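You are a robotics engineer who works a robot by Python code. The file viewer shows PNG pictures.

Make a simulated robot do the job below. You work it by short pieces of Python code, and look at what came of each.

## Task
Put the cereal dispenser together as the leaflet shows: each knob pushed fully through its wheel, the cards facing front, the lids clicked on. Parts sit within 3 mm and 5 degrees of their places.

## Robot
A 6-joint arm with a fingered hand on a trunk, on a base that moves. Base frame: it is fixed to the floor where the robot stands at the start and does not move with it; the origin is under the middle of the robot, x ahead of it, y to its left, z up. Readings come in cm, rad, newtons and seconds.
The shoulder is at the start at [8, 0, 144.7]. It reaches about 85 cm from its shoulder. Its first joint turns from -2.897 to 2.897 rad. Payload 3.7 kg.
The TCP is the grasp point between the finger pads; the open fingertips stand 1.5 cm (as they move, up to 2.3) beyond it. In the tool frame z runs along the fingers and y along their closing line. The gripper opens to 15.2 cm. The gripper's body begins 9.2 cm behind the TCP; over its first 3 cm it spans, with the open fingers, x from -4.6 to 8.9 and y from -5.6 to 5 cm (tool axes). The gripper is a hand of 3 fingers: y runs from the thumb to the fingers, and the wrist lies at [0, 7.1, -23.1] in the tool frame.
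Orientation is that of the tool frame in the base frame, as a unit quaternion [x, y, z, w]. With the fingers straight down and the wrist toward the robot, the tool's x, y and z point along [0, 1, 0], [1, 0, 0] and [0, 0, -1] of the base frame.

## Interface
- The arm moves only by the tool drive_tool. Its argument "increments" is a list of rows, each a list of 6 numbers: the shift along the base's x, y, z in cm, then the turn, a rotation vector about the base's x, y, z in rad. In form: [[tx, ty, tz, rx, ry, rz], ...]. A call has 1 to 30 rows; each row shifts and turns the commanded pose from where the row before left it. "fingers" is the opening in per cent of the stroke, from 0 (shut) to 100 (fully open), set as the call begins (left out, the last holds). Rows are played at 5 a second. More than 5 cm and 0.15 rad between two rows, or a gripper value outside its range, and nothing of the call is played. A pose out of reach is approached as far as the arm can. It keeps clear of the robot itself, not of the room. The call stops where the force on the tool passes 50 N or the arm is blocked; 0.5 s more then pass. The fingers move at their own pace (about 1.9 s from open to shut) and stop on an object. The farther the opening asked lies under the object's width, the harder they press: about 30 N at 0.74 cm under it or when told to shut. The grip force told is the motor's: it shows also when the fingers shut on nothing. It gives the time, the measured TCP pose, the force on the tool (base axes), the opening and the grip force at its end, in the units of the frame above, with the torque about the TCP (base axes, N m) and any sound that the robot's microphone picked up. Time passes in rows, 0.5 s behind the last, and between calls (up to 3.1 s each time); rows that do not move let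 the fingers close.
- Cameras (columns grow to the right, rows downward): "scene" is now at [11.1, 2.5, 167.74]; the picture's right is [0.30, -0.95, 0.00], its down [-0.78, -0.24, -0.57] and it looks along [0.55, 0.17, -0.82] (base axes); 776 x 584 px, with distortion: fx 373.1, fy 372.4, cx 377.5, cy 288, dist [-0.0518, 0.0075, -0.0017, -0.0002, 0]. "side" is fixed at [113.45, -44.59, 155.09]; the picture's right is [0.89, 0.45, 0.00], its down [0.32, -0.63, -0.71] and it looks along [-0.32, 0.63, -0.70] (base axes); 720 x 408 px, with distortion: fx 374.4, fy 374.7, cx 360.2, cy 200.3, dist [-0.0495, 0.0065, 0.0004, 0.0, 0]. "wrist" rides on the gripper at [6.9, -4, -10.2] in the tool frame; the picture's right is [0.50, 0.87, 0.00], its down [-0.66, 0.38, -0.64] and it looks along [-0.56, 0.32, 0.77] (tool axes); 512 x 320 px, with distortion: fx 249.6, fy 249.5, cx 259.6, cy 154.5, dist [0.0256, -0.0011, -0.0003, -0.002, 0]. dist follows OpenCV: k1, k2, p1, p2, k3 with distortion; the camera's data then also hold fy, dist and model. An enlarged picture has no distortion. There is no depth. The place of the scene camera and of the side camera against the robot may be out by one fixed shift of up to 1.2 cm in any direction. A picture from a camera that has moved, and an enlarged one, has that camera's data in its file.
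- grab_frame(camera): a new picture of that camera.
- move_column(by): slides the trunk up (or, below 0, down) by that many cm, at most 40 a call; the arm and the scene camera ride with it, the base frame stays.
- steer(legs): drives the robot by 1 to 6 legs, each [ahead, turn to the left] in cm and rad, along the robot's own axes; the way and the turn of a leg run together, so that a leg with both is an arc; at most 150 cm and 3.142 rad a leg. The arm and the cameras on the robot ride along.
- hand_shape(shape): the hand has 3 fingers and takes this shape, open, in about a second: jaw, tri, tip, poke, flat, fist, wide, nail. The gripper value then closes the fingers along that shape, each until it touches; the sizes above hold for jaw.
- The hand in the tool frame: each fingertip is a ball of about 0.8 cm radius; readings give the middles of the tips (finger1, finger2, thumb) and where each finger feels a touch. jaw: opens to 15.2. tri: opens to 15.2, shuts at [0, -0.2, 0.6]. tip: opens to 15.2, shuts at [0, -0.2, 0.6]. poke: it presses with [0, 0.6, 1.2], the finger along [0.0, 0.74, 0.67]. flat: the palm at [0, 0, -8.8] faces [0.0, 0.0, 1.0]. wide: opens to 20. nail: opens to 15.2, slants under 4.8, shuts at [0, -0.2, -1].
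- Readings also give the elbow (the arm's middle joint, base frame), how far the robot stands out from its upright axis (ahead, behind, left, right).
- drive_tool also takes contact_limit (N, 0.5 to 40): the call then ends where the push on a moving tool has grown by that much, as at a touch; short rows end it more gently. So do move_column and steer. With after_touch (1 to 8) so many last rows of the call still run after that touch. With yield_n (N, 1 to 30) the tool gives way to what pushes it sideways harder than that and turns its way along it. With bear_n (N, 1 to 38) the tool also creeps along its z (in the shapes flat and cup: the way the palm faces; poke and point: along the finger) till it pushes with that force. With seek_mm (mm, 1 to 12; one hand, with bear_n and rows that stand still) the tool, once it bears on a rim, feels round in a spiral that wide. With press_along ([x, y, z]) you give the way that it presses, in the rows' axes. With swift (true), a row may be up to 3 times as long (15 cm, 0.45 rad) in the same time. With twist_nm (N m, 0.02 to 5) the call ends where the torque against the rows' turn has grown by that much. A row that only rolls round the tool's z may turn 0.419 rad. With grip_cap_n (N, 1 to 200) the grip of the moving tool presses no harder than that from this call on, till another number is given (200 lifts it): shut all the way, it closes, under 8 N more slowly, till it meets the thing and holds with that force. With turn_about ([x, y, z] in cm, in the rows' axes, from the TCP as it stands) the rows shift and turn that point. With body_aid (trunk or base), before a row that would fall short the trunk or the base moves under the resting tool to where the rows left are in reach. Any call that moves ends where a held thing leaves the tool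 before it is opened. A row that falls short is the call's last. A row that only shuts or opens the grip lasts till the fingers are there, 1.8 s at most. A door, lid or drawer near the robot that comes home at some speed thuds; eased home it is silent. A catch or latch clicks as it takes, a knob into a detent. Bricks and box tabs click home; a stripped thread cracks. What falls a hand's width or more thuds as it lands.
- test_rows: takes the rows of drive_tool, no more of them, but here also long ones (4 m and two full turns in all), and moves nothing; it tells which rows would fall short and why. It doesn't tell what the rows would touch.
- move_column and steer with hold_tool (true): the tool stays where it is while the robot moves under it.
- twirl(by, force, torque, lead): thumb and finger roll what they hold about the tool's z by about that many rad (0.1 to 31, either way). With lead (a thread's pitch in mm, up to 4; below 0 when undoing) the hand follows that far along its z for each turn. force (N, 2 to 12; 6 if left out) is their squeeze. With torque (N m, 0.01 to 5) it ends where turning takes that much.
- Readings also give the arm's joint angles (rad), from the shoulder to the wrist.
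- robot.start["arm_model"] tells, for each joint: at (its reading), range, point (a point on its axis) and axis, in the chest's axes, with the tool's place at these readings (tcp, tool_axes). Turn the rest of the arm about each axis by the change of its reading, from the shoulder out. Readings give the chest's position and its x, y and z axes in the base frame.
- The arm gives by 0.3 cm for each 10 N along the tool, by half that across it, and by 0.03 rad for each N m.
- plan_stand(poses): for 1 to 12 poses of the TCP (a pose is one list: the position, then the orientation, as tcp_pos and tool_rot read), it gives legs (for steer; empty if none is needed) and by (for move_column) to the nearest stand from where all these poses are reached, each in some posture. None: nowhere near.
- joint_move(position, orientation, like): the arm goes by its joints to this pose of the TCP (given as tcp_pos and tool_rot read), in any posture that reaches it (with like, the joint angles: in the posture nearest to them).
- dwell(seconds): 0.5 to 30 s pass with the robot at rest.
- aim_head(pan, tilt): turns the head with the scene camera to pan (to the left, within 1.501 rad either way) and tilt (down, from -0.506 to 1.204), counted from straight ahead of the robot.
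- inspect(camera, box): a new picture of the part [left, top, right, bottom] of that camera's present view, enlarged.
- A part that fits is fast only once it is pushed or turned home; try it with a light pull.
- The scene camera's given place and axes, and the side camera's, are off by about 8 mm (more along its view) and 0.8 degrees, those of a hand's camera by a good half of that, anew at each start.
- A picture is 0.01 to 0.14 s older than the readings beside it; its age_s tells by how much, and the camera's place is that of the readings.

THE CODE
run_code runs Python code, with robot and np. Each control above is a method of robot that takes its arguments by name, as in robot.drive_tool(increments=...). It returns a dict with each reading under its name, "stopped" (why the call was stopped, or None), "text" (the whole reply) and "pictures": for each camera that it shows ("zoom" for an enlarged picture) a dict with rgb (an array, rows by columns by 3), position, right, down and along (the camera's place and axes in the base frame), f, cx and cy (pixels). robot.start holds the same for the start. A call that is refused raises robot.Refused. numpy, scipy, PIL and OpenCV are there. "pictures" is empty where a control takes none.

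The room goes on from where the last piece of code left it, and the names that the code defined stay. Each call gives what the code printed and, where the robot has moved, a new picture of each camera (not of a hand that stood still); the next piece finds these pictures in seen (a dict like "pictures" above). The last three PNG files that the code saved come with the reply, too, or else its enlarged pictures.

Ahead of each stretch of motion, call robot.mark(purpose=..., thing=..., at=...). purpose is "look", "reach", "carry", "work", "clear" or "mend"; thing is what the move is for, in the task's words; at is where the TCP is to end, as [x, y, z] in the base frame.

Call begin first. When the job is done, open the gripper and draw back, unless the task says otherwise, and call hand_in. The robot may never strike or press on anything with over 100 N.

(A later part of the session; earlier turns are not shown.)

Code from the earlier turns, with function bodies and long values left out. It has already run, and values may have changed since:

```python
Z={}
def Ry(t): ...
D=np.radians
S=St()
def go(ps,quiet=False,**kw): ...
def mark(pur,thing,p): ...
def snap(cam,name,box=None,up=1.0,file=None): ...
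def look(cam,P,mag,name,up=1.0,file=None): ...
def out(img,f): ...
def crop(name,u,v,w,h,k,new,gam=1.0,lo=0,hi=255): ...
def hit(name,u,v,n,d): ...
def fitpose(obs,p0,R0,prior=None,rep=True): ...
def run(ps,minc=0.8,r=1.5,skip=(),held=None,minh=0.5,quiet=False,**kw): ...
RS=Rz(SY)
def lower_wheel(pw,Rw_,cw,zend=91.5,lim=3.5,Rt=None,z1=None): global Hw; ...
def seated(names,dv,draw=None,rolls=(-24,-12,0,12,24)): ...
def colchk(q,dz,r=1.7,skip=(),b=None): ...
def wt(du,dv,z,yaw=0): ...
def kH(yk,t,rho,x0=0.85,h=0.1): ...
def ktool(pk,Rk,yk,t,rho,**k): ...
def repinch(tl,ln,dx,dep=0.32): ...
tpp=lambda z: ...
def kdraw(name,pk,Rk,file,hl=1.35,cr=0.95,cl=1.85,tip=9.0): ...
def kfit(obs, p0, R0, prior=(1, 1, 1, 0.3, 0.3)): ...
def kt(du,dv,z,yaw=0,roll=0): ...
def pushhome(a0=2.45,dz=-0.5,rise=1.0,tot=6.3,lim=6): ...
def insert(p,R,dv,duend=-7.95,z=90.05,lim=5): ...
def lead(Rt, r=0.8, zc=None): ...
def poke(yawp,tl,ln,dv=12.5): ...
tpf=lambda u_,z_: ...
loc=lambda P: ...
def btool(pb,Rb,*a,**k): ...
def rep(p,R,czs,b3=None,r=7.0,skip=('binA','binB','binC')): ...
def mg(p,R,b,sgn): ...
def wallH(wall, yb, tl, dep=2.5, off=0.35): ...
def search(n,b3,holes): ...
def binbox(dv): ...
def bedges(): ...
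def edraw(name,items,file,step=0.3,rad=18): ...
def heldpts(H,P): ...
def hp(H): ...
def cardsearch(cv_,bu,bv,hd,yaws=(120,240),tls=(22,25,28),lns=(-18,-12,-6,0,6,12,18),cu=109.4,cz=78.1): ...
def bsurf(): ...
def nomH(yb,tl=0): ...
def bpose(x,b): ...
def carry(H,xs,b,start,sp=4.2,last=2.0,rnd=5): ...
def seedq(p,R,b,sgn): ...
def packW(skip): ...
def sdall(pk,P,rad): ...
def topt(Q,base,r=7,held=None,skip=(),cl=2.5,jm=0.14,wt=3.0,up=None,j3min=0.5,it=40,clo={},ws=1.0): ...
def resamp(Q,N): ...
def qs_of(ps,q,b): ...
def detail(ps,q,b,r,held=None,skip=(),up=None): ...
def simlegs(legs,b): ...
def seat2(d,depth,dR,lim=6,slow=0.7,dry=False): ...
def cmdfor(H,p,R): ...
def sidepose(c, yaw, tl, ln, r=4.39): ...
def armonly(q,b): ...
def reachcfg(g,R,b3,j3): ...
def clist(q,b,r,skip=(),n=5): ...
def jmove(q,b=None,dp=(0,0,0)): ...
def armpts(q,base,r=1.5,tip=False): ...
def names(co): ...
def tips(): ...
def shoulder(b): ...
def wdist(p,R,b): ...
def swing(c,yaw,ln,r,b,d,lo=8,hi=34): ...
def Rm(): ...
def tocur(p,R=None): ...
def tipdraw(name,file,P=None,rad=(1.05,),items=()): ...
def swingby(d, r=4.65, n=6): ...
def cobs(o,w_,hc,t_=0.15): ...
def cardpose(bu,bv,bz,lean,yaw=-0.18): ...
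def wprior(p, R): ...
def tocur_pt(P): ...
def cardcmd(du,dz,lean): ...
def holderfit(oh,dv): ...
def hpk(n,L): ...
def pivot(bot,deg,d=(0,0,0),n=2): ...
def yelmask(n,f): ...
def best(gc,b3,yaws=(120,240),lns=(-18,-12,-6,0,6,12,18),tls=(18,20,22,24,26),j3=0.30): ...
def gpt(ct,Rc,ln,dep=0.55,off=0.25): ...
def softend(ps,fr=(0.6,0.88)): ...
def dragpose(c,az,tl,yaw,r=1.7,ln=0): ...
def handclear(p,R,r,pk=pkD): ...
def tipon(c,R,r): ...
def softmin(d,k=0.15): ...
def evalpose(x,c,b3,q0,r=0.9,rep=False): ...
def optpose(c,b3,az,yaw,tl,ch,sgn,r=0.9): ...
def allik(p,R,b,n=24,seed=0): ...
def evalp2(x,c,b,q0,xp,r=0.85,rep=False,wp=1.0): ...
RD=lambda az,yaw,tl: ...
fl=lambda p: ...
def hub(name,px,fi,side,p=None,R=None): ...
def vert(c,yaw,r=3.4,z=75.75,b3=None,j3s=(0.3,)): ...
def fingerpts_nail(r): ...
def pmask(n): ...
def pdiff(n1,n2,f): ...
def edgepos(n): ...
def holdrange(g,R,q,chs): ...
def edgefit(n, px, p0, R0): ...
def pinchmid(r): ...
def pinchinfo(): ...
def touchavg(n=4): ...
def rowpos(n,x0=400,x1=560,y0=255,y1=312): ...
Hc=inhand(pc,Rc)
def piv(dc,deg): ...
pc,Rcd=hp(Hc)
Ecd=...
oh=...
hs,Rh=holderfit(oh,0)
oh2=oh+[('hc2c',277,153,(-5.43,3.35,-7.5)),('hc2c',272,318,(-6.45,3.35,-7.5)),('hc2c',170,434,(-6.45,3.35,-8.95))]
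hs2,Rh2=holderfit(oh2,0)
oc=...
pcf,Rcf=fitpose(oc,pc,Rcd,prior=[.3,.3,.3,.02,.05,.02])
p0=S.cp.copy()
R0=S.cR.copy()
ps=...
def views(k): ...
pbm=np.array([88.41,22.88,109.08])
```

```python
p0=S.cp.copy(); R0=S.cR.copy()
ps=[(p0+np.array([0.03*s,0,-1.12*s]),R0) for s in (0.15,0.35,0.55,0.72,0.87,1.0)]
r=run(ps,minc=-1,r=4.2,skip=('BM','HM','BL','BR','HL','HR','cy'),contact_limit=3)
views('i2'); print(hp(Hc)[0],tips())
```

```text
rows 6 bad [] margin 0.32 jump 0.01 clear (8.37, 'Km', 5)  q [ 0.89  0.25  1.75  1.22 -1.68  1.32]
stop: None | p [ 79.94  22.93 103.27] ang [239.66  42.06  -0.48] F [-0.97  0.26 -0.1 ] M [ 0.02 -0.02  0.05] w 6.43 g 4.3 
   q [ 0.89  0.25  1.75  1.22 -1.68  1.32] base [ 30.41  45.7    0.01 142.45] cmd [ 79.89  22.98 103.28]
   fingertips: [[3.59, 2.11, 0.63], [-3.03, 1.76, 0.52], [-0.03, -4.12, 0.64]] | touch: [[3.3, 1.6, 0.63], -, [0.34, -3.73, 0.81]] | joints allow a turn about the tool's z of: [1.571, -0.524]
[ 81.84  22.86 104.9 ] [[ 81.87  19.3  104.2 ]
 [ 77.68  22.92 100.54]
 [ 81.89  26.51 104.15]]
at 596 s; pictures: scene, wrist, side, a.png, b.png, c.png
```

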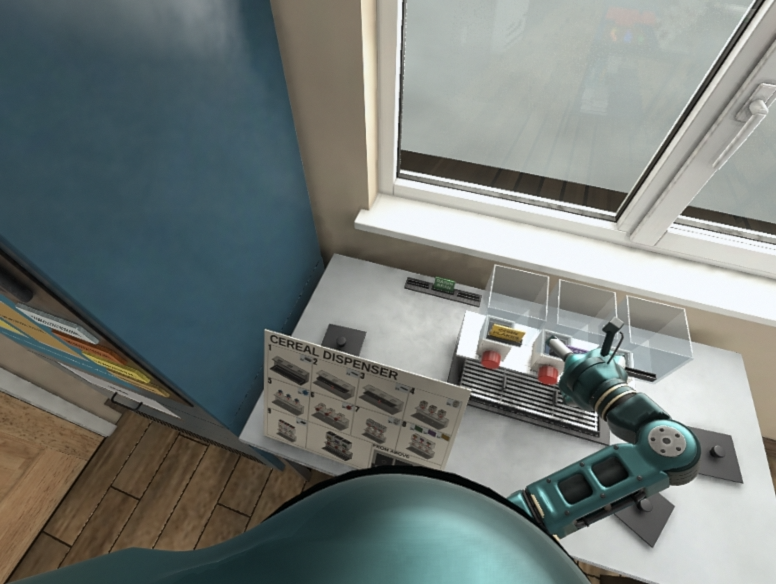

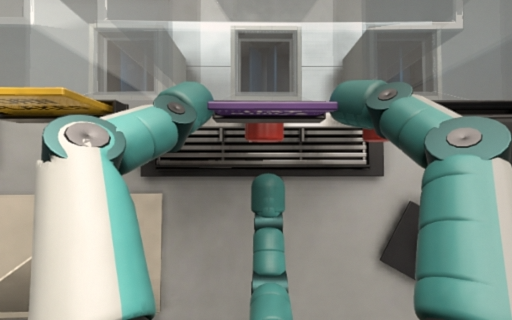

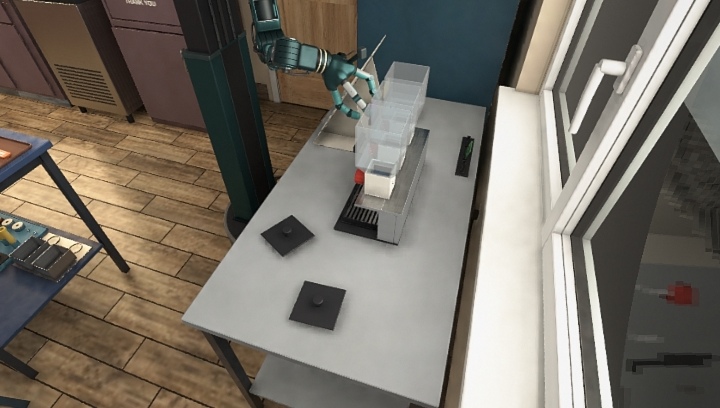

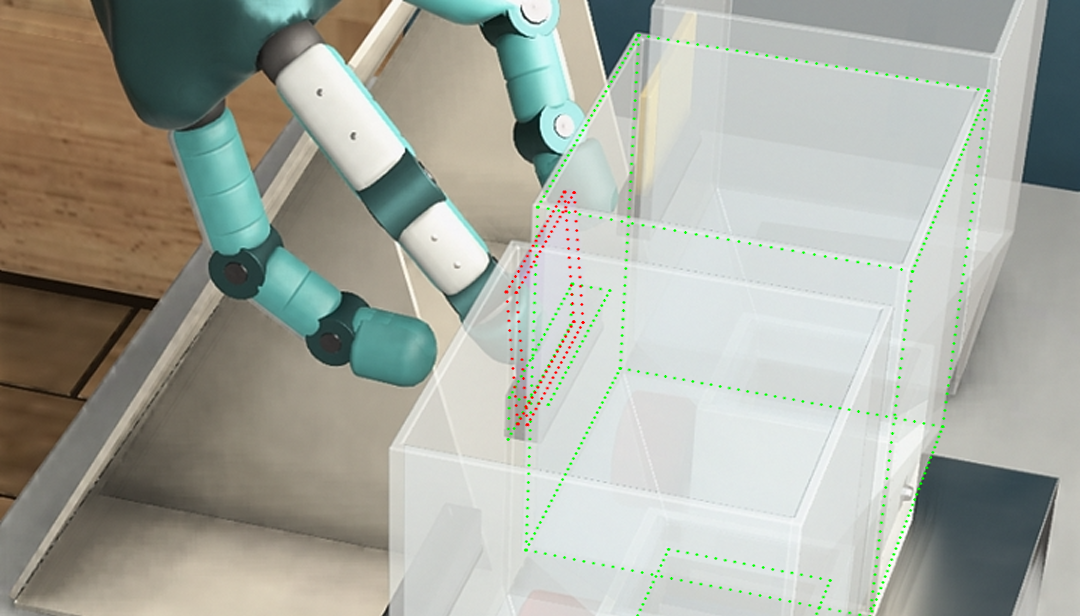

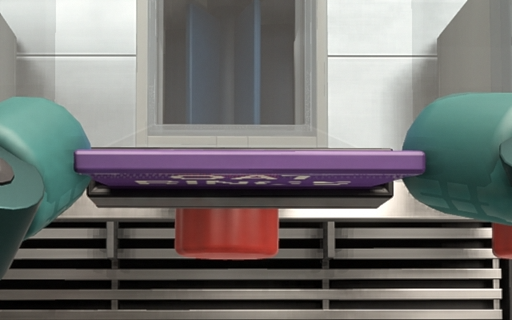

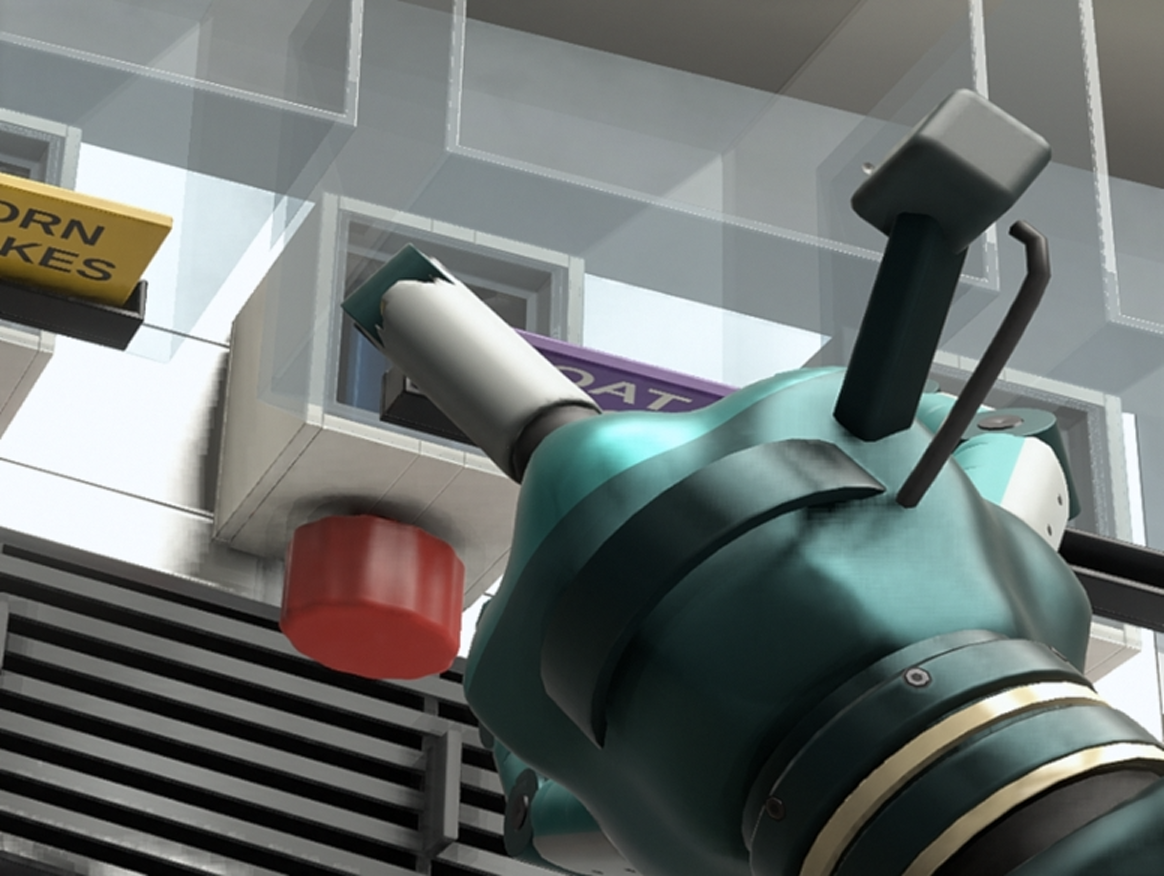

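```python
snap('wrist','hw3',[150,70,280,151],1.8); out(crop('hw3',461,288,922,576,1,'t',gam=0.7),'a.png')
snap('wrist','hw4',[280,70,410,151],1.8); out(crop('hw4',461,288,922,576,1,'t',gam=0.7),'b.png')
print(Z['hw3']['rgb'].shape)
for p in ((15,96),(470,93)): print(hit('wi2',*p,[0,0,1],104.2))
```

```text
(576, 922, 3)
[ 83.2   27.01 104.2 ]
[ 83.24  18.82 104.2 ]
at 596 s; pictures: a.png, b.png
```

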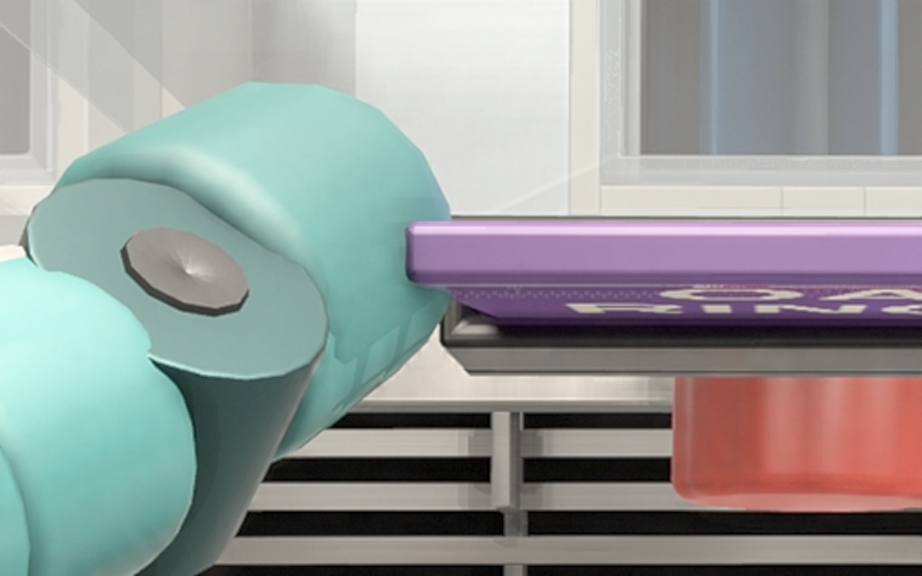

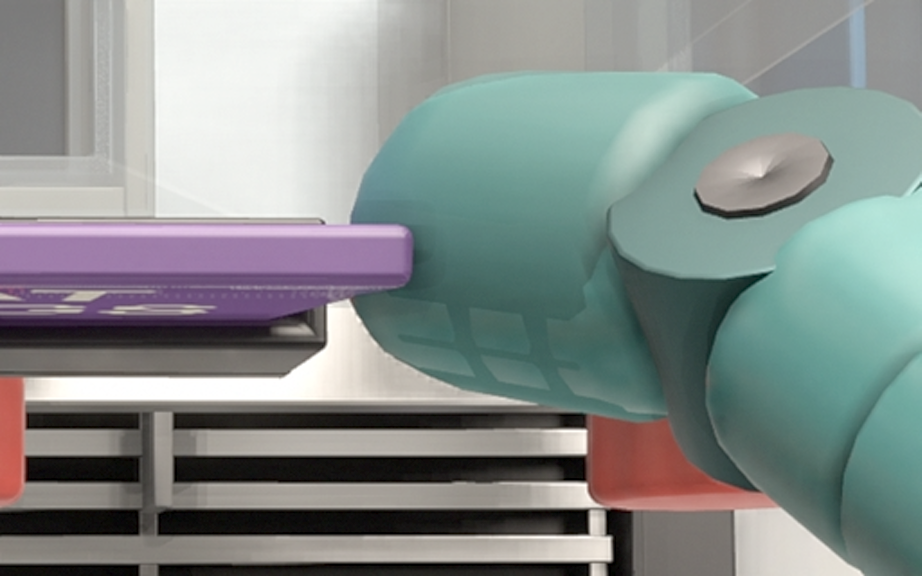

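```python
piv=np.array([82.47,22.88,100.45])+(S.cp-S.p)
p0=S.cp.copy(); R0=S.cR.copy()
ps=[(piv+Ry(D(2.0*s))@(p0-piv)+[0,0,-0.12*s],Ry(D(2.0*s))@R0) for s in (0.35,0.7,1.0)]
r=run(ps,minc=-1,r=4.2,skip=('BM','HM','BL','BR','HL','HR','cy'),contact_limit=3)
print(hp(Hc)[0],tips())
views('i3')
snap('wrist','hw3',[150,70,280,151],1.8); out(crop('hw3',461,288,922,576,1,'t',gam=0.7),'b.png')
```

```text
rows 3 bad [] margin 0.32 jump 0.01 clear (8.4, 'Km', 0)  q [ 0.88  0.27  1.75  1.19 -1.69  1.36]
stop: None | p [ 79.97  22.91 103.23] ang [239.78  40.05  -0.64] F [-1.89  0.21  2.3 ] M [ 0.07 -0.03  0.07] w 6.43 g 3.7 
   q [ 0.88  0.27  1.75  1.19 -1.69  1.35] base [ 30.41  45.7    0.01 142.45] cmd [ 79.99  22.98 103.24]
   fingertips: [[3.71, 2.12, 0.64], [-3.03, 1.76, 0.52], [-0.03, -4.12, 0.64]] | touch: [[3.43, 1.58, 0.6], -, [0.33, -3.8, 0.89]] | joints allow a turn about the tool's z of: [1.571, -0.524]
[ 81.93  22.85 104.79] [[ 82.01  19.22 104.15]
 [ 77.62  22.89 100.57]
 [ 81.94  26.49 104.01]]
at 597 s; pictures: scene, wrist, side, a.png, c.png, b.png
```

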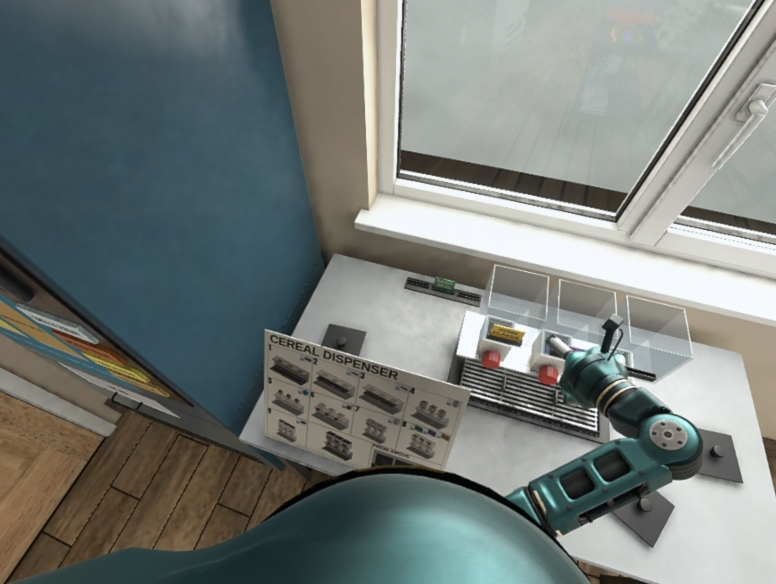

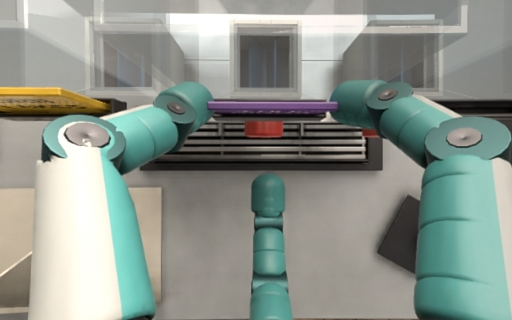

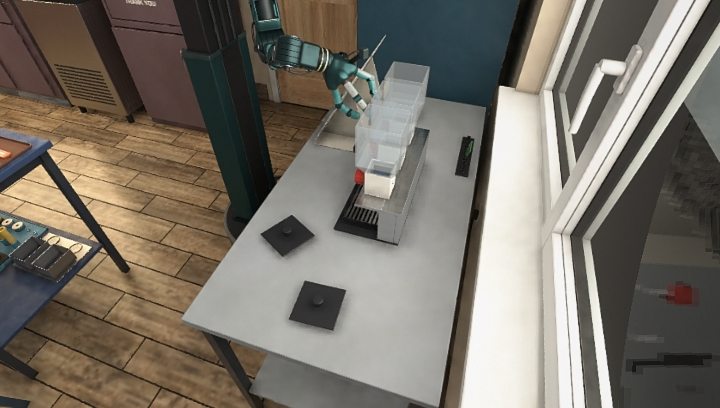

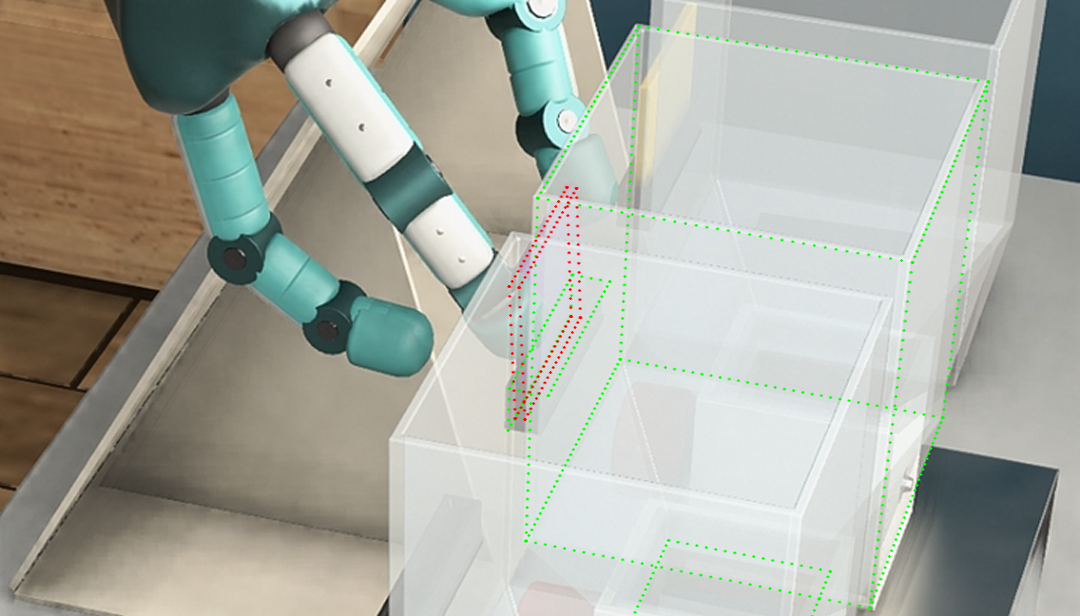

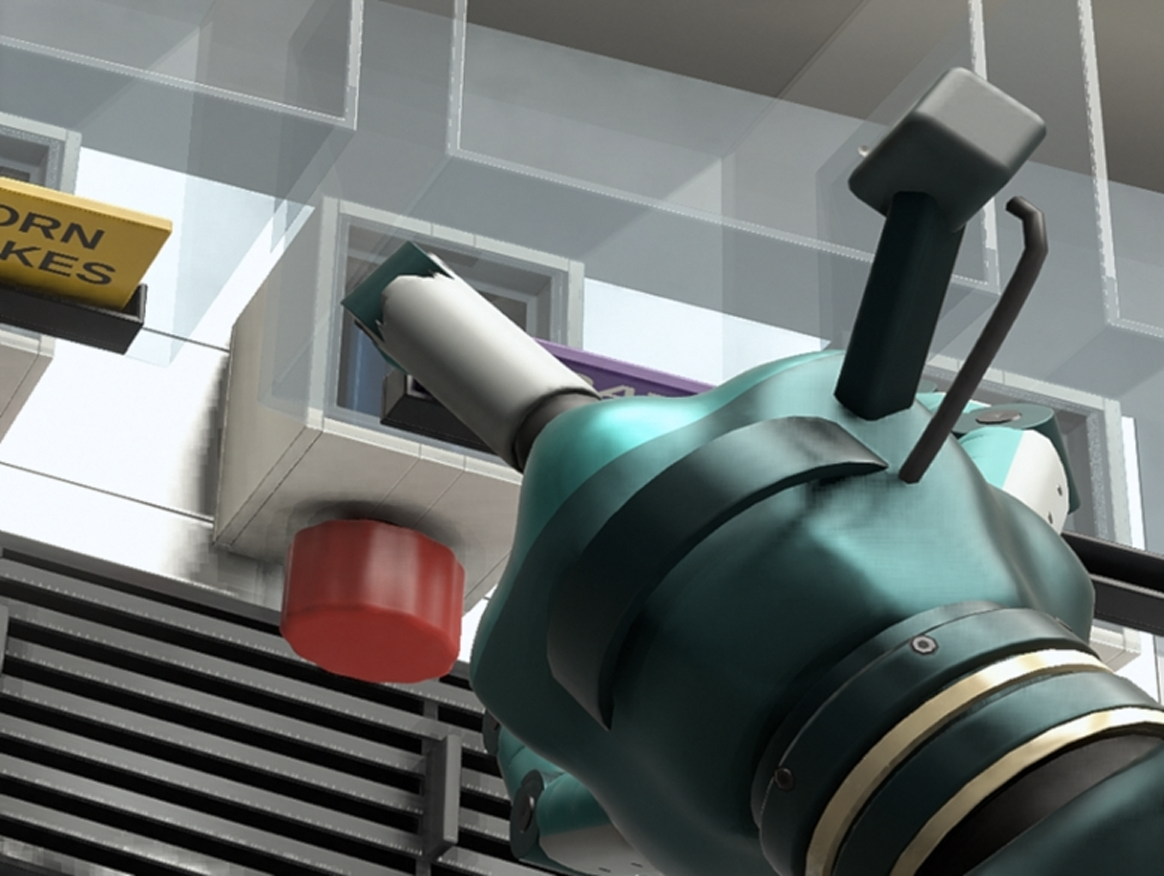

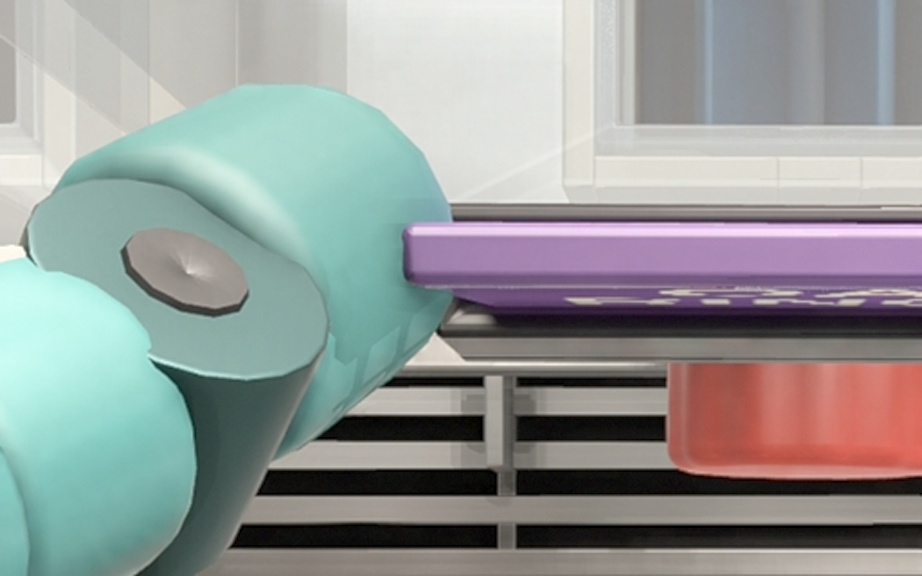

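```python
snap('wrist','hw3',[190,85,280,141],1.8); out(crop('hw3',461,288,922,576,1,'t',gam=0.6),'a.png')
snap('wrist','hw4',[265,85,355,141],1.8); out(crop('hw4',461,288,922,576,1,'t',gam=0.6),'b.png')
look('side',(82.3,22.7,103),6,'hs5',up=1.5); out(crop('hs5',560,320,300,300,3,'hs5c',gam=1.6,lo=100,hi=240),'c.png')
```

```text
at 597 s; pictures: a.png, b.png, c.png
```

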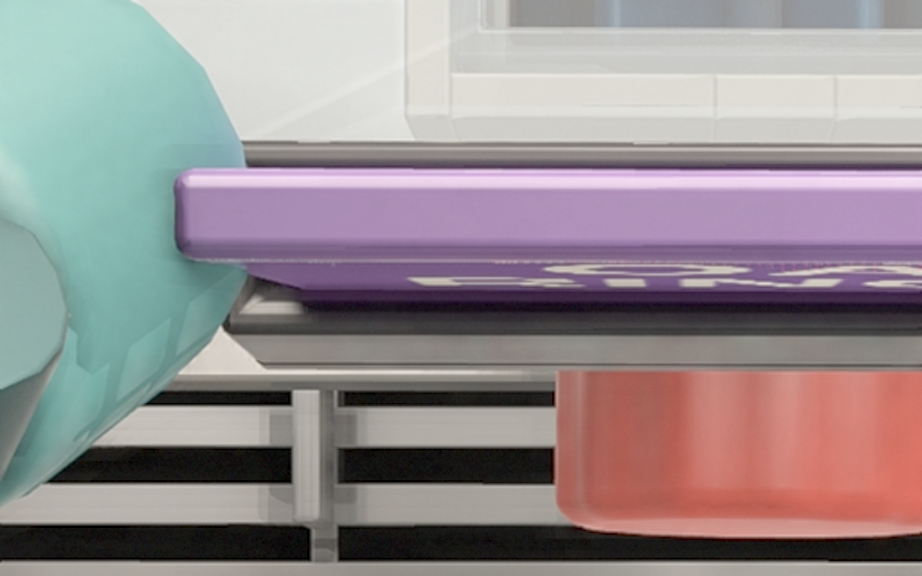

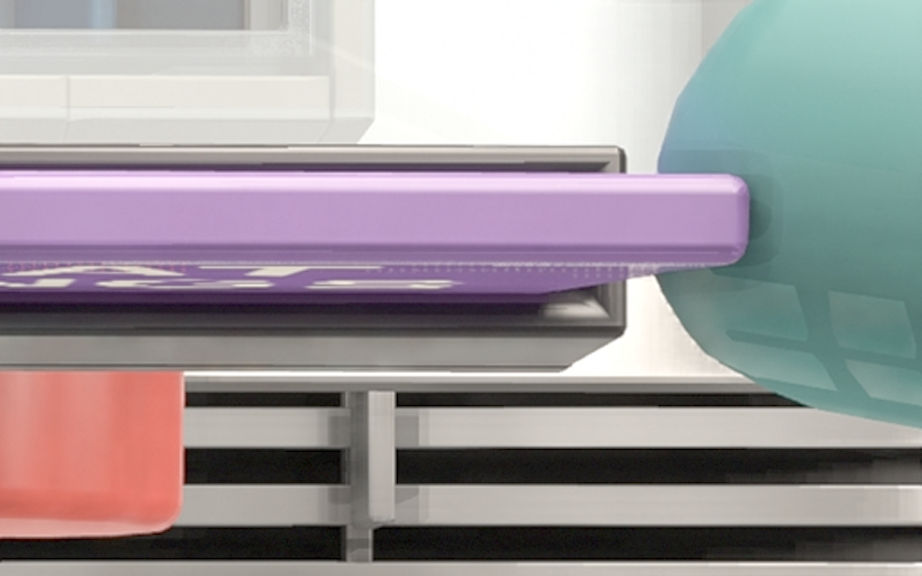

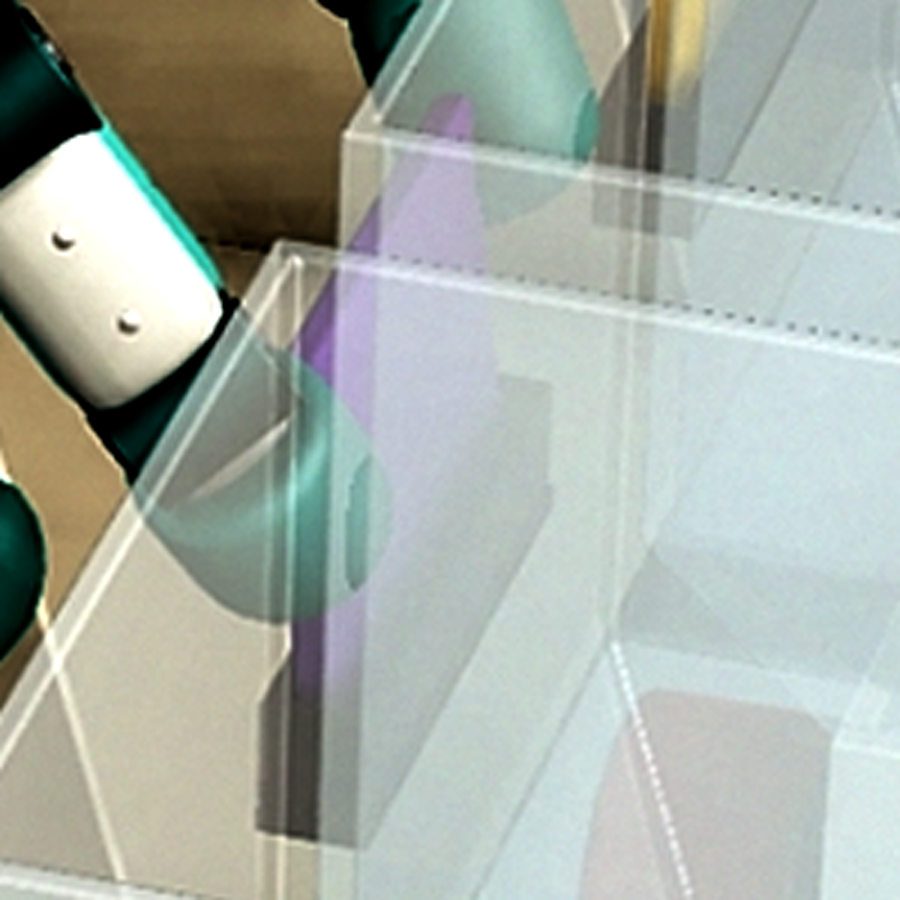

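```python
oh=[('hw3',222,328,(-6.45,3.35,-7.5)),('hw3',262,366,(-6.45,3.35,-8.95)),('hw4',626,147,(-5.43,-3.35,-7.5)),('hw4',626,333,(-6.45,-3.35,-7.5)),('hw4',566,372,(-6.45,-3.35,-8.95))]
hs,Rh=holderfit(oh,0); print(hs)
for zt in (104.7,104.8): print(hit('hw3',175,215,[0,0,1],zt),hit('hw4',749,219,[0,0,1],zt))
print(hit('hs5c',470,110,[0,1,0],25.88),hit('hs5c',500,380,[0,1,0],25.88))
```

```text
fit [ 88.37  22.83 109.04] rpy [-0.05  0.15 -0.25] res [1.5 1.2 7.7 1.1 4.6]
[ 82.41  22.85 101.56]
[ 81.94  25.84 104.7 ] [ 81.91  19.82 104.7 ]
[ 81.92  25.82 104.8 ] [ 81.89  19.85 104.8 ]
[ 82.05  25.88 104.76] [ 82.49  25.88 101.77]
at 597 s; pictures: none, as the robot has not moved
```

```python
T_=tips()
for px,k in (((586,130),2),((360,522),0)):
    for uu in (83.0,83.1): print(k,hit('hs5c',*px,[1,0,0],uu),hit('hs5c',*px,[1,0,0],uu)-T_[k])
print(T_)
```

```text
2 [ 83.    26.93 104.14] [1.06 0.43 0.13]
2 [ 83.1   26.52 104.38] [1.16 0.03 0.37]
0 [ 83.    18.76 104.37] [ 0.99 -0.46  0.22]
0 [ 83.1   18.39 104.6 ] [ 1.09 -0.83  0.45]
[[ 82.01  19.22 104.15]
 [ 77.62  22.89 100.57]
 [ 81.94  26.49 104.01]]
at 597 s; pictures: none, as the robot has not moved
```

```python
mark('clear','OAT RINGS card',S.p+[-1.3,0,0.25])
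p0=S.cp.copy(); R0=S.cR.copy()
r=go([(p0+np.array(d),R0) for d in ([-0.07,0,0.06],[-0.13,0,0.1])],grip_cap_n=1); print(tips())
r=go([(p0+np.array(d),R0) for d in ([-0.33,0,0.13],[-0.6,0,0.17],[-0.95,0,0.22],[-1.3,0,0.25])],fingers=51,grip_cap_n=200); print(tips())
views('i4')
snap('wrist','hw3',[180,55,370,150],1.8); out(crop('hw3',461,288,922,576,1,'t',gam=0.7),'b.png')
look('side',(82.3,22.7,103),6,'hs5',up=1.5); out(crop('hs5',560,320,300,300,3,'hs5c',gam=1.6,lo=100,hi=240),'c.png')
```

```text
stop: None | p [ 79.92  22.93 103.25] ang [239.65  39.92  -0.82] F [-0.94  1.06  0.8 ] M [ 0.02 -0.05  0.02] w 6.66 g 1.0 
   q [ 0.88  0.27  1.76  1.19 -1.69  1.36] base [ 30.41  45.7    0.01 142.46] cmd [ 79.86  22.98 103.34]
   fingertips: [[3.66, 2.19, 0.6], [-3.41, 1.94, 0.64], [-0.09, -4.14, 0.66]] | touch: [[3.34, 1.58, 0.71], -, [0.4, -3.95, 0.95]] | joints allow a turn about the tool's z of: [1.571, -0.524]
[[ 81.88  19.2  104.16]
 [ 77.32  22.93 100.24]
 [ 81.89  26.56 103.98]]
stop: None | p [ 78.76  22.9  103.42] ang [239.63  39.94  -0.85] F [-0.2   0.03 -0.1 ] M [-0.03 -0.04  0.  ] w 7.68 g 0.0 
   q [ 0.91  0.25  1.79  1.2  -1.72  1.36] base [ 30.41  45.7    0.01 142.43] cmd [ 78.69  22.98 103.49]
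   fingertips: [[4.17, 2.4, 0.75], [-4.07, 2.28, 0.56], [0.04, -4.63, 0.6]] | joints allow a turn about the tool's z of: [1.571, -0.524]
[[ 81.07  18.74 104.44]
 [ 75.54  22.94 100.  ]
 [ 80.97  26.89 104.43]]
at 599 s; pictures: scene, wrist, side, a.png, b.png, c.png
```

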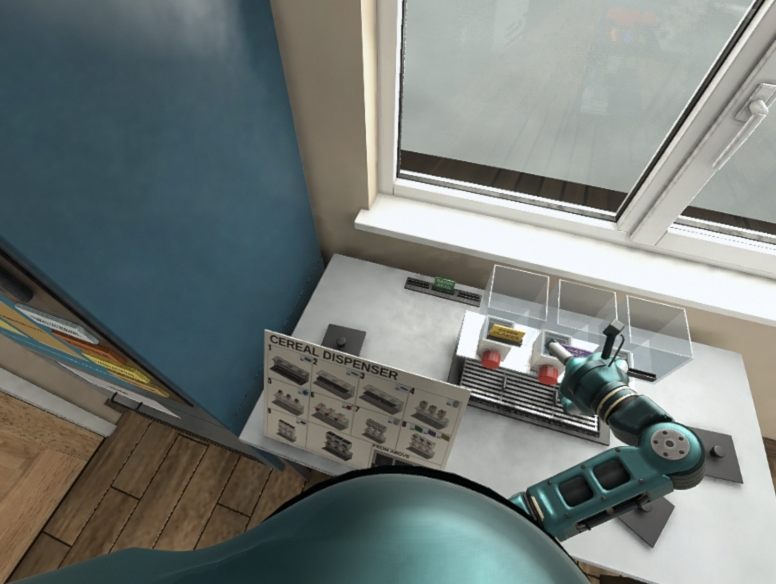

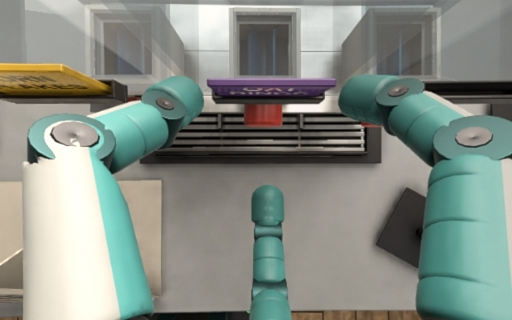

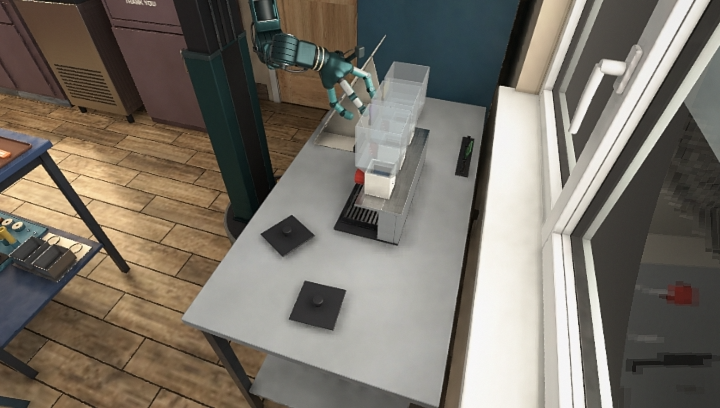

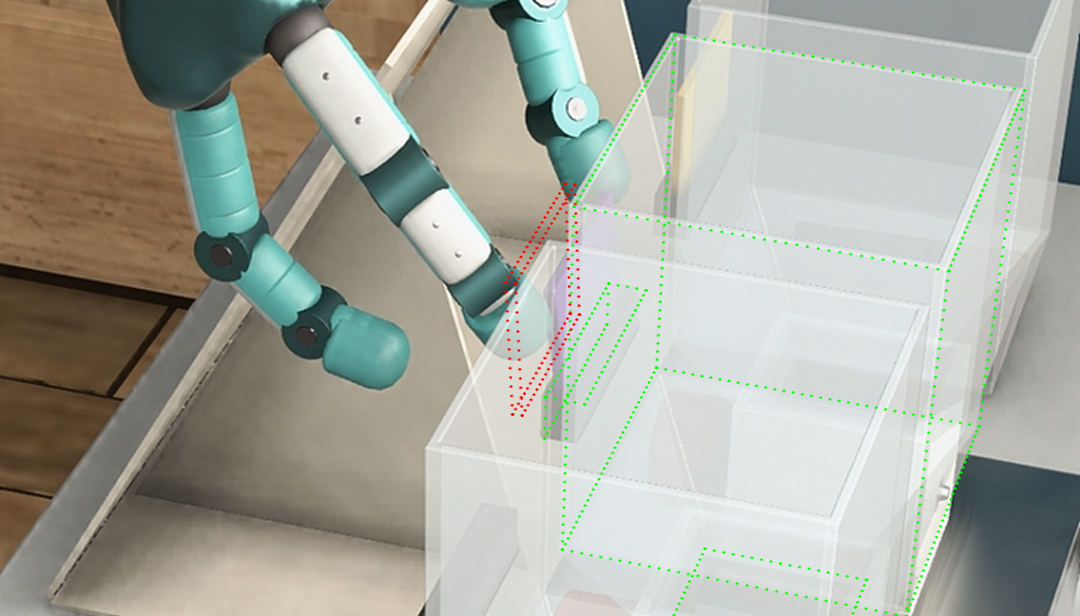

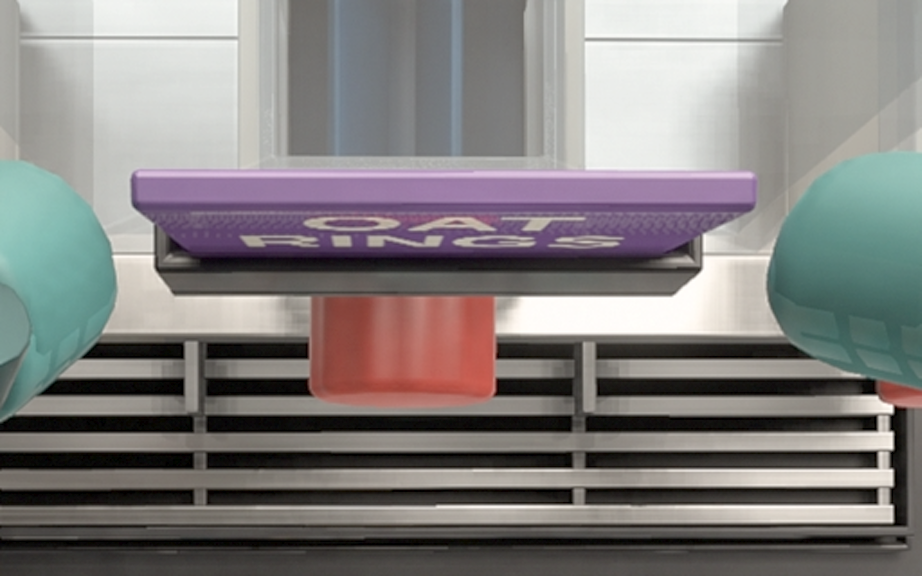

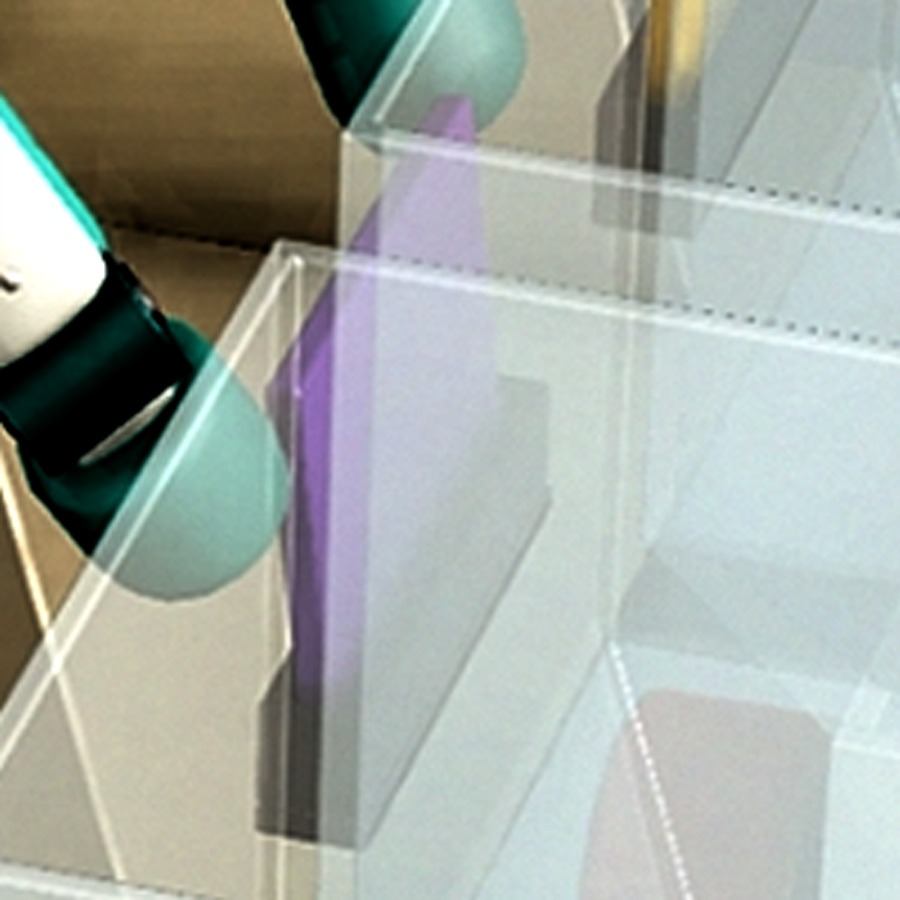

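```python
mark('work','OAT RINGS card',S.p+[0.8,0,0.1])
p0=S.cp.copy(); R0=S.cR.copy()
r=go([(p0+np.array([d,0,0.12*d]),R0) for d in (0.0,0.08,0.25,0.42,0.54,0.64,0.72,0.79)],fingers=26); print(tips())
snap('wrist','hw3',[180,55,370,150],1.8); out(crop('hw3',461,288,922,576,1,'t',gam=0.7),'b.png')
look('side',(82.3,22.7,103),6,'hs5',up=1.5); out(crop('hs5',560,320,300,300,3,'hs5c',gam=1.6,lo=100,hi=240),'c.png')
```

```text
stop: None | p [ 79.64  22.92 103.51] ang [239.62  39.93  -0.88] F [ 0.71 -0.01 -1.3 ] M [-0.02  0.01 -0.01] w 3.95 g 0.0 
   q [ 0.89  0.26  1.77  1.19 -1.7   1.37] base [ 30.41  45.7    0.01 142.42] cmd [ 79.48  22.98 103.59]
   fingertips: [[2.37, 1.34, 0.62], [-2.39, 1.37, 0.66], [0.01, -2.85, 0.68]] | joints allow a turn about the tool's z of: [1.571, -0.524]
[[ 81.09  20.57 103.94]
 [ 77.96  22.91 101.23]
 [ 81.19  25.38 103.88]]
at 602 s; pictures: scene, wrist, side, b.png, c.png
```

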